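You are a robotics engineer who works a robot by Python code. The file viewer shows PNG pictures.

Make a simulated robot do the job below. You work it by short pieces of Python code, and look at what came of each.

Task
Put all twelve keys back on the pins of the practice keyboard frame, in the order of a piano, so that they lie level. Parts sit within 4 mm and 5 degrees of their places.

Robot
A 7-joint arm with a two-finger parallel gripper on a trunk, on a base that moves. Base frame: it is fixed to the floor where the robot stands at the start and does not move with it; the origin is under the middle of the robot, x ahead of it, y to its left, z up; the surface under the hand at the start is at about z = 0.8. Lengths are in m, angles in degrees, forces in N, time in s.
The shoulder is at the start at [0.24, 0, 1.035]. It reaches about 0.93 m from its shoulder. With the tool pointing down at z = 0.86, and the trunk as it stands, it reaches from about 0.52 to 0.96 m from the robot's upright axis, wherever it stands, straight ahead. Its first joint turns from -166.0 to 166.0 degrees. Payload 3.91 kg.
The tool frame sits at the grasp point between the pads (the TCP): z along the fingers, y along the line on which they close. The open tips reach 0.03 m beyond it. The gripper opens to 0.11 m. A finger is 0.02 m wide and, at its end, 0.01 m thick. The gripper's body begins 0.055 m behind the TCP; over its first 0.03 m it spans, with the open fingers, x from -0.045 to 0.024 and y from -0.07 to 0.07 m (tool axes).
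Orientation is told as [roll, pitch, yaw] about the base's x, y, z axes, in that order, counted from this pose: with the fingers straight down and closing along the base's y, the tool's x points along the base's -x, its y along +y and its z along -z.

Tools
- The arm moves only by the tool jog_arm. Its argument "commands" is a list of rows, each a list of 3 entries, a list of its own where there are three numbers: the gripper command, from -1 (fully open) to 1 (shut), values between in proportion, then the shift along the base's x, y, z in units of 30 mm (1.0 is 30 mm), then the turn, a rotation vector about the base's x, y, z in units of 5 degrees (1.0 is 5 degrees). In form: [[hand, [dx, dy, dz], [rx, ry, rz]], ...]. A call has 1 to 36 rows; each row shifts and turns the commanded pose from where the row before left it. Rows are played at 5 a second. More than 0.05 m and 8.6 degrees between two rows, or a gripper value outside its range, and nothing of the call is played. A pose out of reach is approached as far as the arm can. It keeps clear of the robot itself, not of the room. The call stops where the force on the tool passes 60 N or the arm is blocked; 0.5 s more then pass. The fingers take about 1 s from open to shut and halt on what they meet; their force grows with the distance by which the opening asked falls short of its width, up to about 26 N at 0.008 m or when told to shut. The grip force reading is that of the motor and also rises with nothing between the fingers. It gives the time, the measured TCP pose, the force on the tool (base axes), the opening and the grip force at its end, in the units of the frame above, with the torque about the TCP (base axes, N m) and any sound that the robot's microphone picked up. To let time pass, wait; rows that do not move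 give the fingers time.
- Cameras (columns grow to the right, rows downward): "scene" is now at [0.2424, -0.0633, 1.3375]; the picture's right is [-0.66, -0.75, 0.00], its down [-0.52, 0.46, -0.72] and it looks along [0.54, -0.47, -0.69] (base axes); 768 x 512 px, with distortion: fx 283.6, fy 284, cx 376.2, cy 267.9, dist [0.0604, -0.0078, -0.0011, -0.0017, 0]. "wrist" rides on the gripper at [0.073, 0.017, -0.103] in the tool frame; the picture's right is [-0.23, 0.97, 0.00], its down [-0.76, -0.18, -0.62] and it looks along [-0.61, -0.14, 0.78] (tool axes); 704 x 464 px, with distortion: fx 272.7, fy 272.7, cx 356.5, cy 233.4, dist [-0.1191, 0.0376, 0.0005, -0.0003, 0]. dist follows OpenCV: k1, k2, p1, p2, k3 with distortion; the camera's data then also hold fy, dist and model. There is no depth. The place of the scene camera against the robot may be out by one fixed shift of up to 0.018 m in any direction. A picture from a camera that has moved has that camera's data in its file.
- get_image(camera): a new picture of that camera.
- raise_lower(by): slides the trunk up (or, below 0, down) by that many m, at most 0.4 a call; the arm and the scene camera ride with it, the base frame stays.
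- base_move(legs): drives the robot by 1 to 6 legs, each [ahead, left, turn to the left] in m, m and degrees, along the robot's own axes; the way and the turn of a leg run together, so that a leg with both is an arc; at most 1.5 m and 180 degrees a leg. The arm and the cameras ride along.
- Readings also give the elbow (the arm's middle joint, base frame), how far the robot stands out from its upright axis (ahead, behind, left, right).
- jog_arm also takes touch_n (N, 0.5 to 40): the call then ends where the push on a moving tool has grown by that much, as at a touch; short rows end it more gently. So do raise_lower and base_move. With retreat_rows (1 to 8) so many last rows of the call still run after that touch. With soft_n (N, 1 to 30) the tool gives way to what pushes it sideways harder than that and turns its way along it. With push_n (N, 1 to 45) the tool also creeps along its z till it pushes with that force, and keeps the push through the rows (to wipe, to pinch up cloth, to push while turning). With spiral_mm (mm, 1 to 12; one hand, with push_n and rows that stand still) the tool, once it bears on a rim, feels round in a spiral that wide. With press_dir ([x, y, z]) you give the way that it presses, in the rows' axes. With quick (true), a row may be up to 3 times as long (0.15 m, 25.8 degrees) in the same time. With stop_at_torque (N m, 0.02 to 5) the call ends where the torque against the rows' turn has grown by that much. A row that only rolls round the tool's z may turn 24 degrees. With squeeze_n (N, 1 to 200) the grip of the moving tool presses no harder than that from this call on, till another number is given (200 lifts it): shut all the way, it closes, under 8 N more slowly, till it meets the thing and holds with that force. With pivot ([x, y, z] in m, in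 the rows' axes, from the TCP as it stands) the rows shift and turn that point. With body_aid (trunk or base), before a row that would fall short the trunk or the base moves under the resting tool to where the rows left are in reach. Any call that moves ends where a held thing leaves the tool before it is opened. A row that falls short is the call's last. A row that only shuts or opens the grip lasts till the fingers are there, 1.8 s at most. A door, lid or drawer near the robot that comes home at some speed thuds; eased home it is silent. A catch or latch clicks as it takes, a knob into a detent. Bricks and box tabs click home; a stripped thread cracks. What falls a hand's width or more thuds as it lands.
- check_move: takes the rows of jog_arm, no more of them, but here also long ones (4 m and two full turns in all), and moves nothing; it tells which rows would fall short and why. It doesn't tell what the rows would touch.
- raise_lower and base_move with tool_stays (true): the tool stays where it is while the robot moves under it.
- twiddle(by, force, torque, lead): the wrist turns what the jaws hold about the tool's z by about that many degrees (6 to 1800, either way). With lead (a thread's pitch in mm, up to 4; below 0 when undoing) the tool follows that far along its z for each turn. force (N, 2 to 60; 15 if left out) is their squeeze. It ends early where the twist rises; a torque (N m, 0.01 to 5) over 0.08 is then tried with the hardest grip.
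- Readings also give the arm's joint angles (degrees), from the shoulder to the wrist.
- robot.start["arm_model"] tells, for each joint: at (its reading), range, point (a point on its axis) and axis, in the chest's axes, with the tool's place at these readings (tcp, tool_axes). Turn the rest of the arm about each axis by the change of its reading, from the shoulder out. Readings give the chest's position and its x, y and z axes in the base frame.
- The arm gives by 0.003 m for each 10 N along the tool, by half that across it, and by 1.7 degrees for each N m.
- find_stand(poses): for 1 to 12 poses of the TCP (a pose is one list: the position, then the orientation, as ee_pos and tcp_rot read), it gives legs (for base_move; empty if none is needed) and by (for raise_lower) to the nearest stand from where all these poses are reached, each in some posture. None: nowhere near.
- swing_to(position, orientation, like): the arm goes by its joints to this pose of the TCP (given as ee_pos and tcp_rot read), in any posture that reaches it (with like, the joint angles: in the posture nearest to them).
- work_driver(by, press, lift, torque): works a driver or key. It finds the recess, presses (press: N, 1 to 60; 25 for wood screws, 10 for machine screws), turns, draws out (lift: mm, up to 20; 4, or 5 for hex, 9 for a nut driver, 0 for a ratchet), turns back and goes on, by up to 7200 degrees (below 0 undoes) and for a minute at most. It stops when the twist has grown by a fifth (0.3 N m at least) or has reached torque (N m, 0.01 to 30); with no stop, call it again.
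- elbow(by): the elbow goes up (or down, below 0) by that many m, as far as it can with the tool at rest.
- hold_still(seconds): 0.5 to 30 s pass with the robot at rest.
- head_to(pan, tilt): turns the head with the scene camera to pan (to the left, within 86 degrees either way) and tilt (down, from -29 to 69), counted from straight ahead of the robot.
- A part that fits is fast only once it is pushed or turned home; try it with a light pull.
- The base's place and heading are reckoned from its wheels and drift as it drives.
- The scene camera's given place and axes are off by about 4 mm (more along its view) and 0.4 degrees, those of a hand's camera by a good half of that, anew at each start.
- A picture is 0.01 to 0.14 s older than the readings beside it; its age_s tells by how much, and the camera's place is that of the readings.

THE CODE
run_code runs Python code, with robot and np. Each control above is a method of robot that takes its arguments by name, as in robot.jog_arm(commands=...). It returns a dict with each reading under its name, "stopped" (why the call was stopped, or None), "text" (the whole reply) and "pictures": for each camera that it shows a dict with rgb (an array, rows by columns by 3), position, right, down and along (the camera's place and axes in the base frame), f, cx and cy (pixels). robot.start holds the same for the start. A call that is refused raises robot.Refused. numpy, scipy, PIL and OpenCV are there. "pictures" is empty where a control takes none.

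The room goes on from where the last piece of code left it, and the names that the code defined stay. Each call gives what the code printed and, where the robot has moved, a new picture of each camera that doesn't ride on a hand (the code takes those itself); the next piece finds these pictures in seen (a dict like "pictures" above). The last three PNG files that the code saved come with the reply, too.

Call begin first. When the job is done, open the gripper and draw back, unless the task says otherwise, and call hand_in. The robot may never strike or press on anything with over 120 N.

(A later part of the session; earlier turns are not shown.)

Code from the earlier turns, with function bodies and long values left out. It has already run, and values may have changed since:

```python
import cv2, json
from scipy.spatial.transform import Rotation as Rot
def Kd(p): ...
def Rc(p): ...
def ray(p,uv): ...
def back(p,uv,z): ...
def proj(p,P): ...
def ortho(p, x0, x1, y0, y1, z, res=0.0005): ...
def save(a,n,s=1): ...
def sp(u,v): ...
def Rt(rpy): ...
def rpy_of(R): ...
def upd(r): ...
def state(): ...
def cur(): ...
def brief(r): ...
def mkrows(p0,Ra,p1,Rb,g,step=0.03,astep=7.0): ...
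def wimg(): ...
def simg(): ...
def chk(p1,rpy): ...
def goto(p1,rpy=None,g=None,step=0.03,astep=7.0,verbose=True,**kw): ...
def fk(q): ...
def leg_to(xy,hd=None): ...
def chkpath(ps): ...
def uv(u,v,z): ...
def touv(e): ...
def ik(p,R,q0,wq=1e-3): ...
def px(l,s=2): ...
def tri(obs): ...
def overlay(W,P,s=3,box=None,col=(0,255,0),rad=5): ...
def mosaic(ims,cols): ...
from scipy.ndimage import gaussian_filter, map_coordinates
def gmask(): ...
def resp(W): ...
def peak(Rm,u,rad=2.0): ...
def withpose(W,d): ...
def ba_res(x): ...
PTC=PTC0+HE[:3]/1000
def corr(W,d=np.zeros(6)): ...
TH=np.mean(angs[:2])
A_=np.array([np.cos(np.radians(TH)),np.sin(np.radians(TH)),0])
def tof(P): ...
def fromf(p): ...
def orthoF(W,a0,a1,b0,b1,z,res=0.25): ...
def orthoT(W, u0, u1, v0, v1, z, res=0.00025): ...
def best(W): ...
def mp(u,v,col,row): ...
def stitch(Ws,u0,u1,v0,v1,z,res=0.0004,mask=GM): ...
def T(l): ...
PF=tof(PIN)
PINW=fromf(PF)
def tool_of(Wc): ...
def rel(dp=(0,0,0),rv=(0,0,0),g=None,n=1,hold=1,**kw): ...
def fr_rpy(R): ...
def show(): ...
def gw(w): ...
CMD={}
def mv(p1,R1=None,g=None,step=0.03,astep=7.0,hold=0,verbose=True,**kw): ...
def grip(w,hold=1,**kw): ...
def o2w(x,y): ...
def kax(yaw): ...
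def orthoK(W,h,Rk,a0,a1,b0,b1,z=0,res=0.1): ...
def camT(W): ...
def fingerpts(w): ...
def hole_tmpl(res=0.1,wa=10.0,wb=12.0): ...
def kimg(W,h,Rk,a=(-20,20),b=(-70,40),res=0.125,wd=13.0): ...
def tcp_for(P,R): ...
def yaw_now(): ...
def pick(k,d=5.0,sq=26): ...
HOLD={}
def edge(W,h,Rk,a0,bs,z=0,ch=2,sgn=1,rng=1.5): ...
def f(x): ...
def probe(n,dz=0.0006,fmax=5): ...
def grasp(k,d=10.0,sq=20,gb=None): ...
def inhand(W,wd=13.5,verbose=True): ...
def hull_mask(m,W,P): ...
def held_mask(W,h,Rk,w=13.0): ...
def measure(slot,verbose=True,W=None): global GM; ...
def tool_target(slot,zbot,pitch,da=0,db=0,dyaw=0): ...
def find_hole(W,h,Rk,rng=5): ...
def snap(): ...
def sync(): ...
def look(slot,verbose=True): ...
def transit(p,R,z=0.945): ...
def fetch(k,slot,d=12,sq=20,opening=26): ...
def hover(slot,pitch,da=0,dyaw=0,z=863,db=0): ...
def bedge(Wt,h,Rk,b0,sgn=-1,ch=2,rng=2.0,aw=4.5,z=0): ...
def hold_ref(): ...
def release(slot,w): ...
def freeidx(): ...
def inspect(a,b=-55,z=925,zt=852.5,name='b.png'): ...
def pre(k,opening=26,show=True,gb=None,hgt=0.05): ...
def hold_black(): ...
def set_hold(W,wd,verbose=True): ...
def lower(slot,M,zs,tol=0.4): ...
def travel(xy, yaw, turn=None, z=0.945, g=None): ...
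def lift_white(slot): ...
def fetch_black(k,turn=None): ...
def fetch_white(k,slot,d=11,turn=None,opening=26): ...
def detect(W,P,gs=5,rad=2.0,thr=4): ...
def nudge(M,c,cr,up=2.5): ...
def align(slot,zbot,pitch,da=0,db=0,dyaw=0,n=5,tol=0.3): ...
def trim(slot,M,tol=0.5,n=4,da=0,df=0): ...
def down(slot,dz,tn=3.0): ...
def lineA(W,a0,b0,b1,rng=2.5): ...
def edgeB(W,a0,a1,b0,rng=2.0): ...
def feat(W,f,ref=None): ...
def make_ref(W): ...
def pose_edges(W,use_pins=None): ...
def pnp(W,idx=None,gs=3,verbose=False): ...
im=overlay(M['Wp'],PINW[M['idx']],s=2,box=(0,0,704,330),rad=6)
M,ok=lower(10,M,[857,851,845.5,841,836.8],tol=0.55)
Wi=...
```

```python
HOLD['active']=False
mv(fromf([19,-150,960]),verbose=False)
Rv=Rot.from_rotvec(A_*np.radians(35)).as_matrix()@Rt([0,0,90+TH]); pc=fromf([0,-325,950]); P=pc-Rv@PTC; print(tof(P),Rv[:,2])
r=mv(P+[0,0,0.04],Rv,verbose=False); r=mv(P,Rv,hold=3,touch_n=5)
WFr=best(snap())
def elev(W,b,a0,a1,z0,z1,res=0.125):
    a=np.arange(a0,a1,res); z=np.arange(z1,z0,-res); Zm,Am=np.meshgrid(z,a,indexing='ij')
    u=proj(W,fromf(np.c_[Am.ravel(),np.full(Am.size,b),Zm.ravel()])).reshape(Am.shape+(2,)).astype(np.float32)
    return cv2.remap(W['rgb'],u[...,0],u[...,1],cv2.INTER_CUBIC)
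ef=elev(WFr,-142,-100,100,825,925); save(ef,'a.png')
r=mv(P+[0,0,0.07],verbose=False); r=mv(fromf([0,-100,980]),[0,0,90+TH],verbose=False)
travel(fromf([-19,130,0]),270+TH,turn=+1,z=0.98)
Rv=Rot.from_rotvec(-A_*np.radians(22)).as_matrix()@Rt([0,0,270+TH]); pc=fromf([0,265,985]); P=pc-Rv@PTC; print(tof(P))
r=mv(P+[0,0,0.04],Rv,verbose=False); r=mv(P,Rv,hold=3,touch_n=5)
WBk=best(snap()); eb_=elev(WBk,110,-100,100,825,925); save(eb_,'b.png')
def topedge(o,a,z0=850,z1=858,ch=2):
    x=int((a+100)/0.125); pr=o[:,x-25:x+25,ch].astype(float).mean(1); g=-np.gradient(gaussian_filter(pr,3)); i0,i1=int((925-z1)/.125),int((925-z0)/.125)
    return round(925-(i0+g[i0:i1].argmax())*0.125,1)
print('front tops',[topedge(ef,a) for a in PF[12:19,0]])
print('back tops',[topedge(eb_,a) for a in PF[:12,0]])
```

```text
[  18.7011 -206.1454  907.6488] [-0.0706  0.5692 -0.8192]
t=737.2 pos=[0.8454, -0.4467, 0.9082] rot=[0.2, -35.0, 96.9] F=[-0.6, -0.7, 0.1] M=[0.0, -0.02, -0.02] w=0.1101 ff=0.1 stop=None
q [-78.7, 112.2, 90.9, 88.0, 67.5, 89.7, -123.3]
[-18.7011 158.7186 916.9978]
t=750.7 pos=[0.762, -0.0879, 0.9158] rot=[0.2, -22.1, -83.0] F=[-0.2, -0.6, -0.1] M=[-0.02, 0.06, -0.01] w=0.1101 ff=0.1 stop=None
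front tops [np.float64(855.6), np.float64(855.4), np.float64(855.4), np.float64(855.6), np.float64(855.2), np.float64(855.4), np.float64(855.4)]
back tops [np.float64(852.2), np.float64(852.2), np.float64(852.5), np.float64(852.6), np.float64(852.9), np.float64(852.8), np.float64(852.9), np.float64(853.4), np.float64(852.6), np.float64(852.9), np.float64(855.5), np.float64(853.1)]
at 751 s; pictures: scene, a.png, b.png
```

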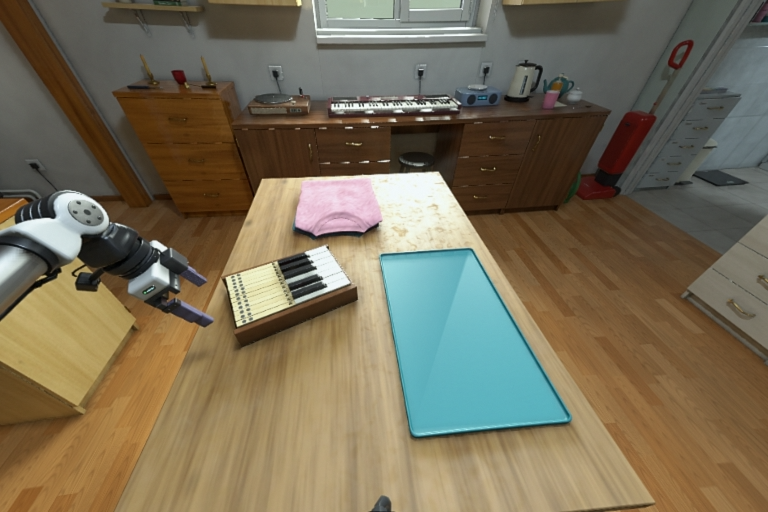

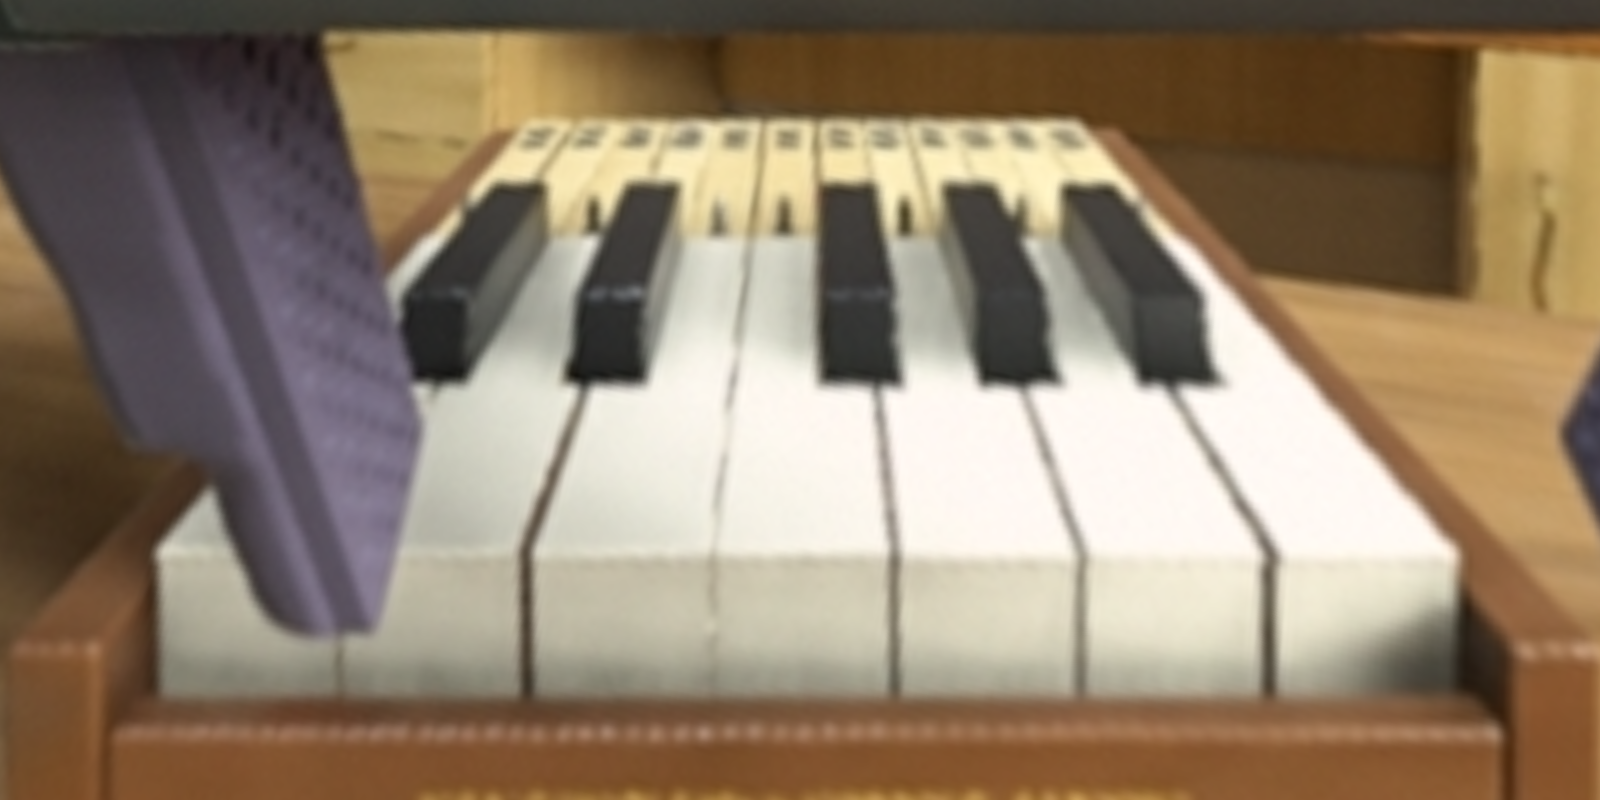

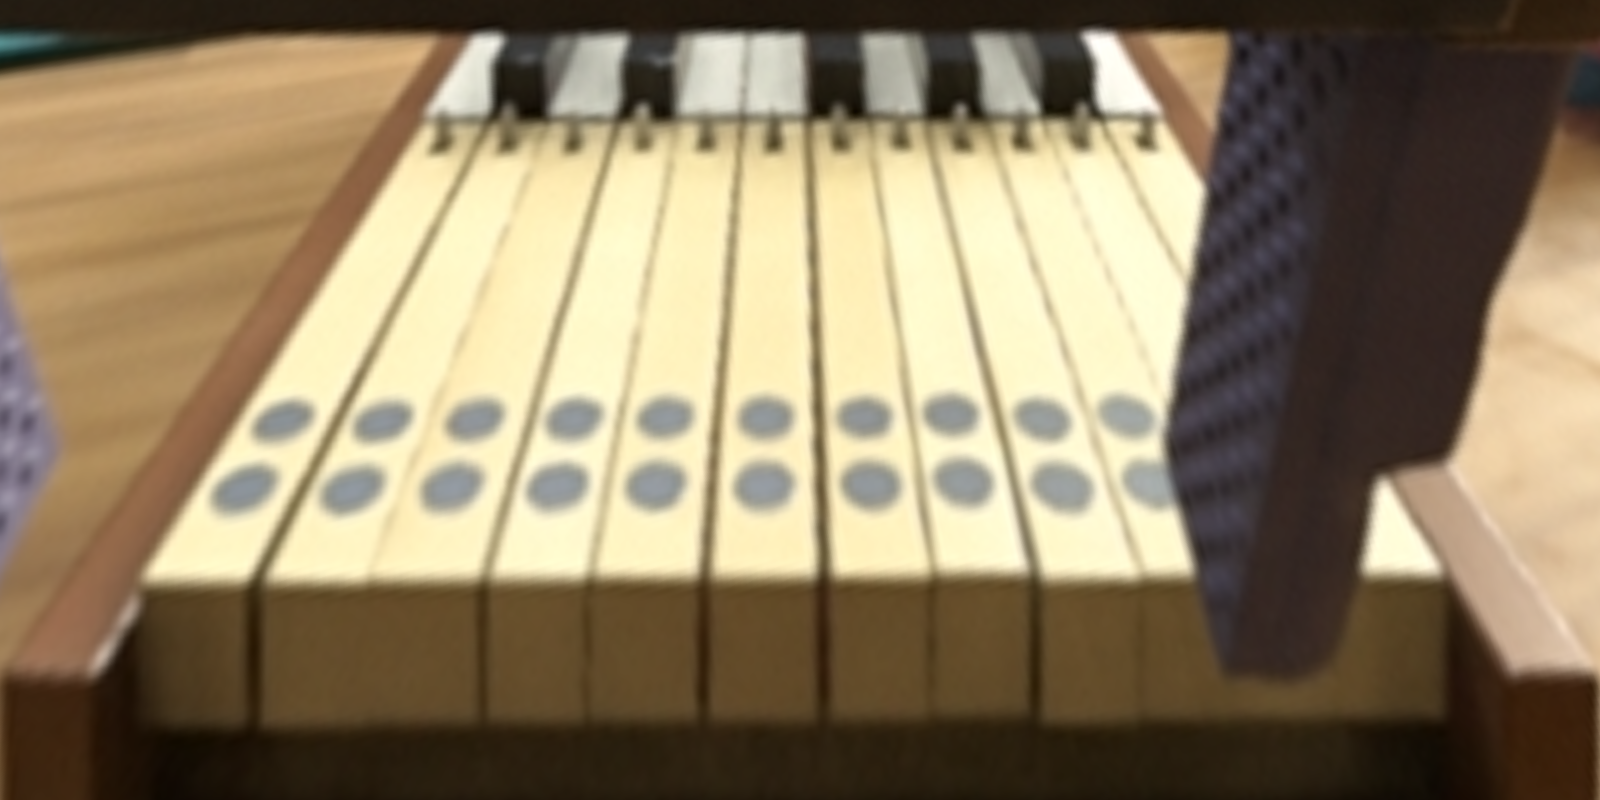

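```python
r=mv(CMD['p']+A_*0.045,hold=3); W2b=best(snap()); e2=elev(W2b,110,-100,100,825,925)
print('back tops F..B',[float(topedge(e2,a)) for a in PF[5:12,0]]); save(e2,'b.png')
save(elev(WFr,-151,-100,100,795,860,0.2),'a.png')
r=mv(CMD['p']+[0,0,0.10],verbose=False); r=mv(CMD['p'],[0,0,270+TH],verbose=False)
travel(uv(0.25,0.62,0),60,turn=-1,z=1.08,g=-1)
r=robot.hold_still(seconds=3); print(brief(r))
S=simg(); save(S['rgb'][230:360,210:380],'c.png',6)
```

```text
t=751.8 pos=[0.8064, -0.083, 0.917] rot=[0.2, -22.1, -83.0] F=[0.1, -0.4, -0.9] M=[-0.02, -0.02, -0.02] w=0.1101 ff=0.1 stop=None
back tops F..B [853.1, 853.4, 853.8, 853.0, 853.5, 853.8, 853.6]
q [-92.5, 109.6, 63.7, 111.3, 61.6, 105.5, 75.8]
t=767.3 pos=[0.62, -0.1649, 1.0798] rot=[-0.1, -0.3, 60.0] F=[0.7, 0.6, 0.0] M=[0.0, 0.0, -0.02] w=0.1101 ff=0.0 stop=None
at 767 s; pictures: scene, b.png, a.png, c.png
```

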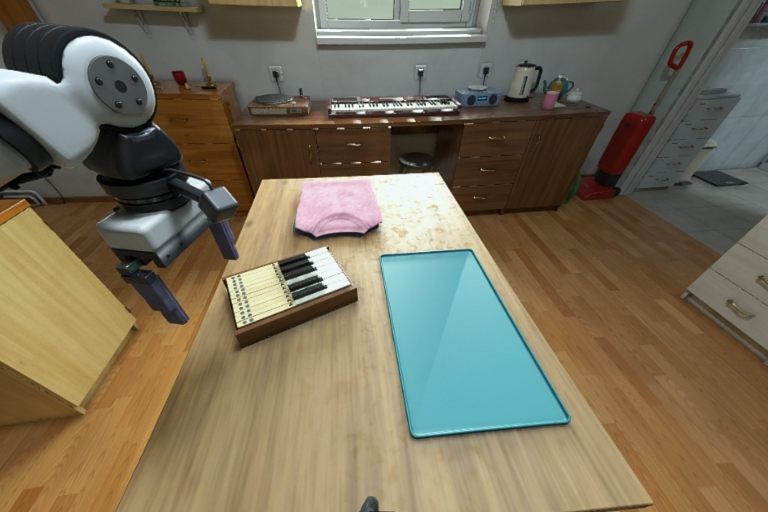

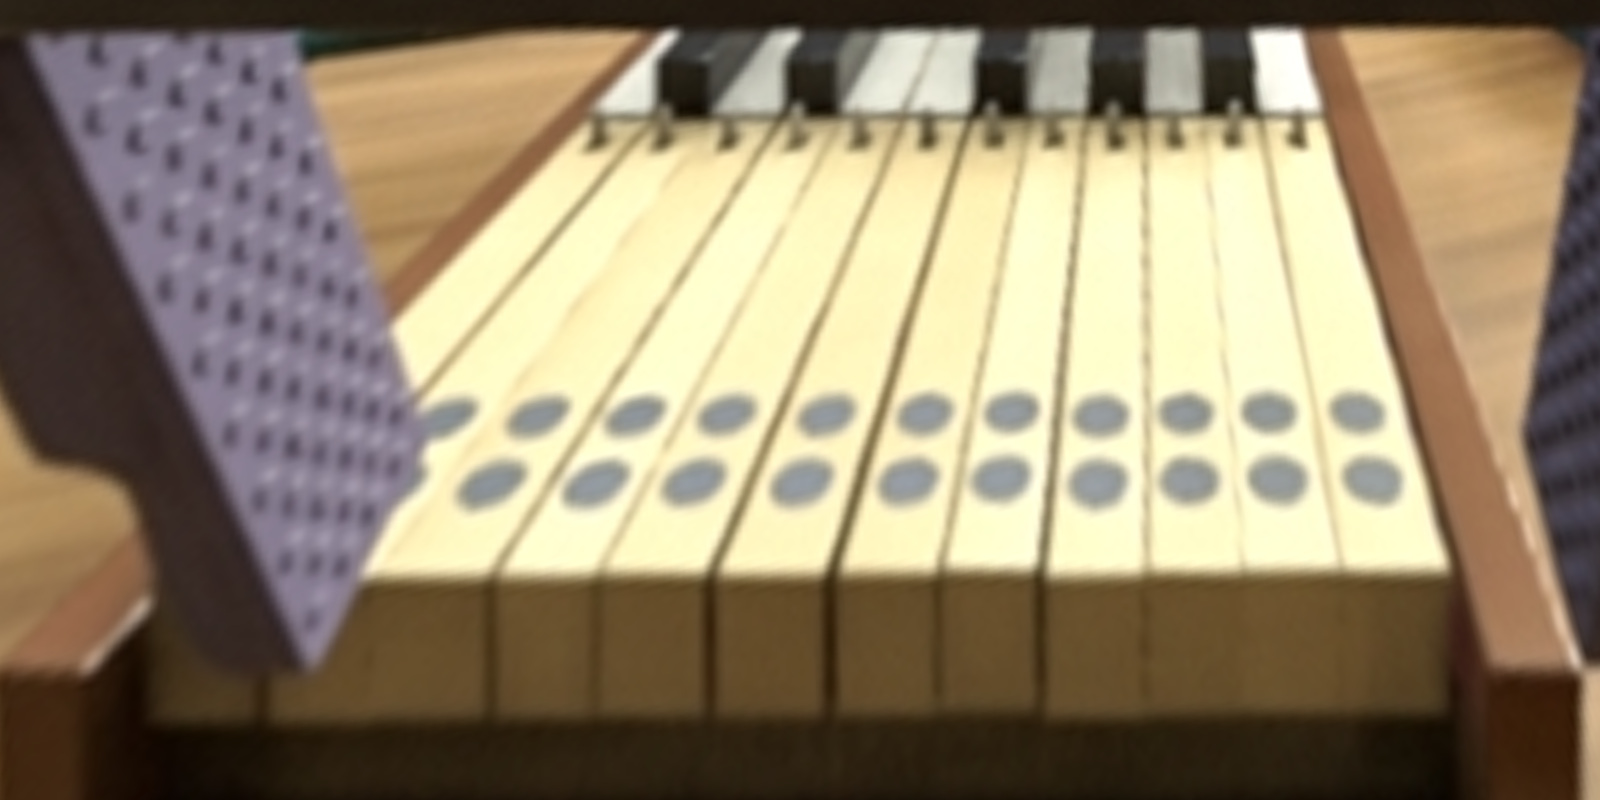

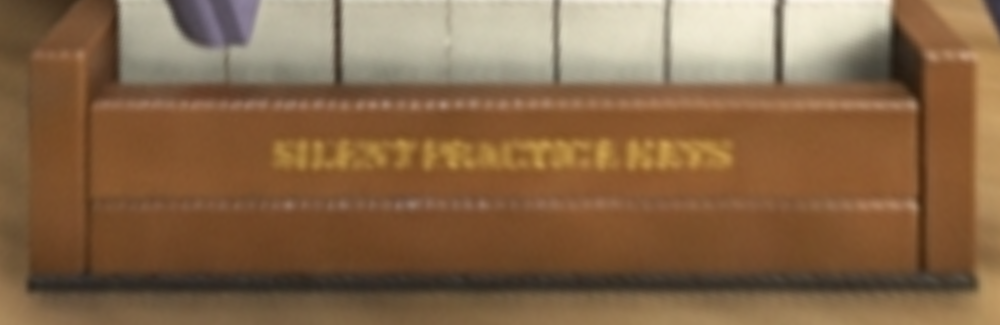

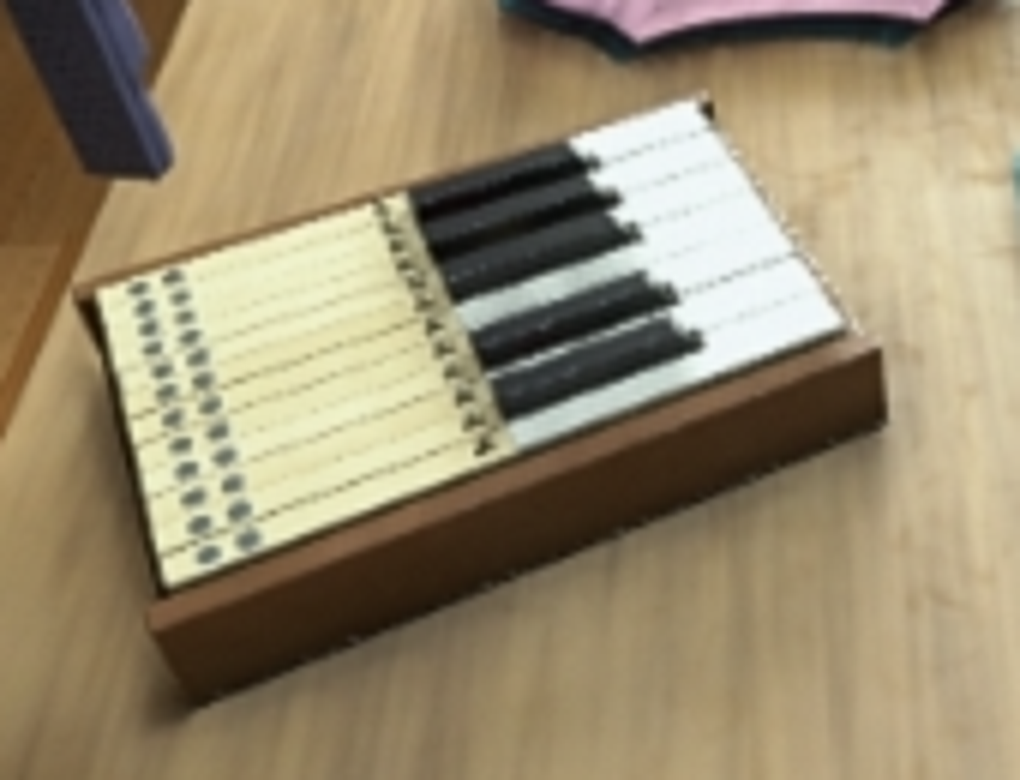

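Request:
hand_in()

```text
Handed in.
```

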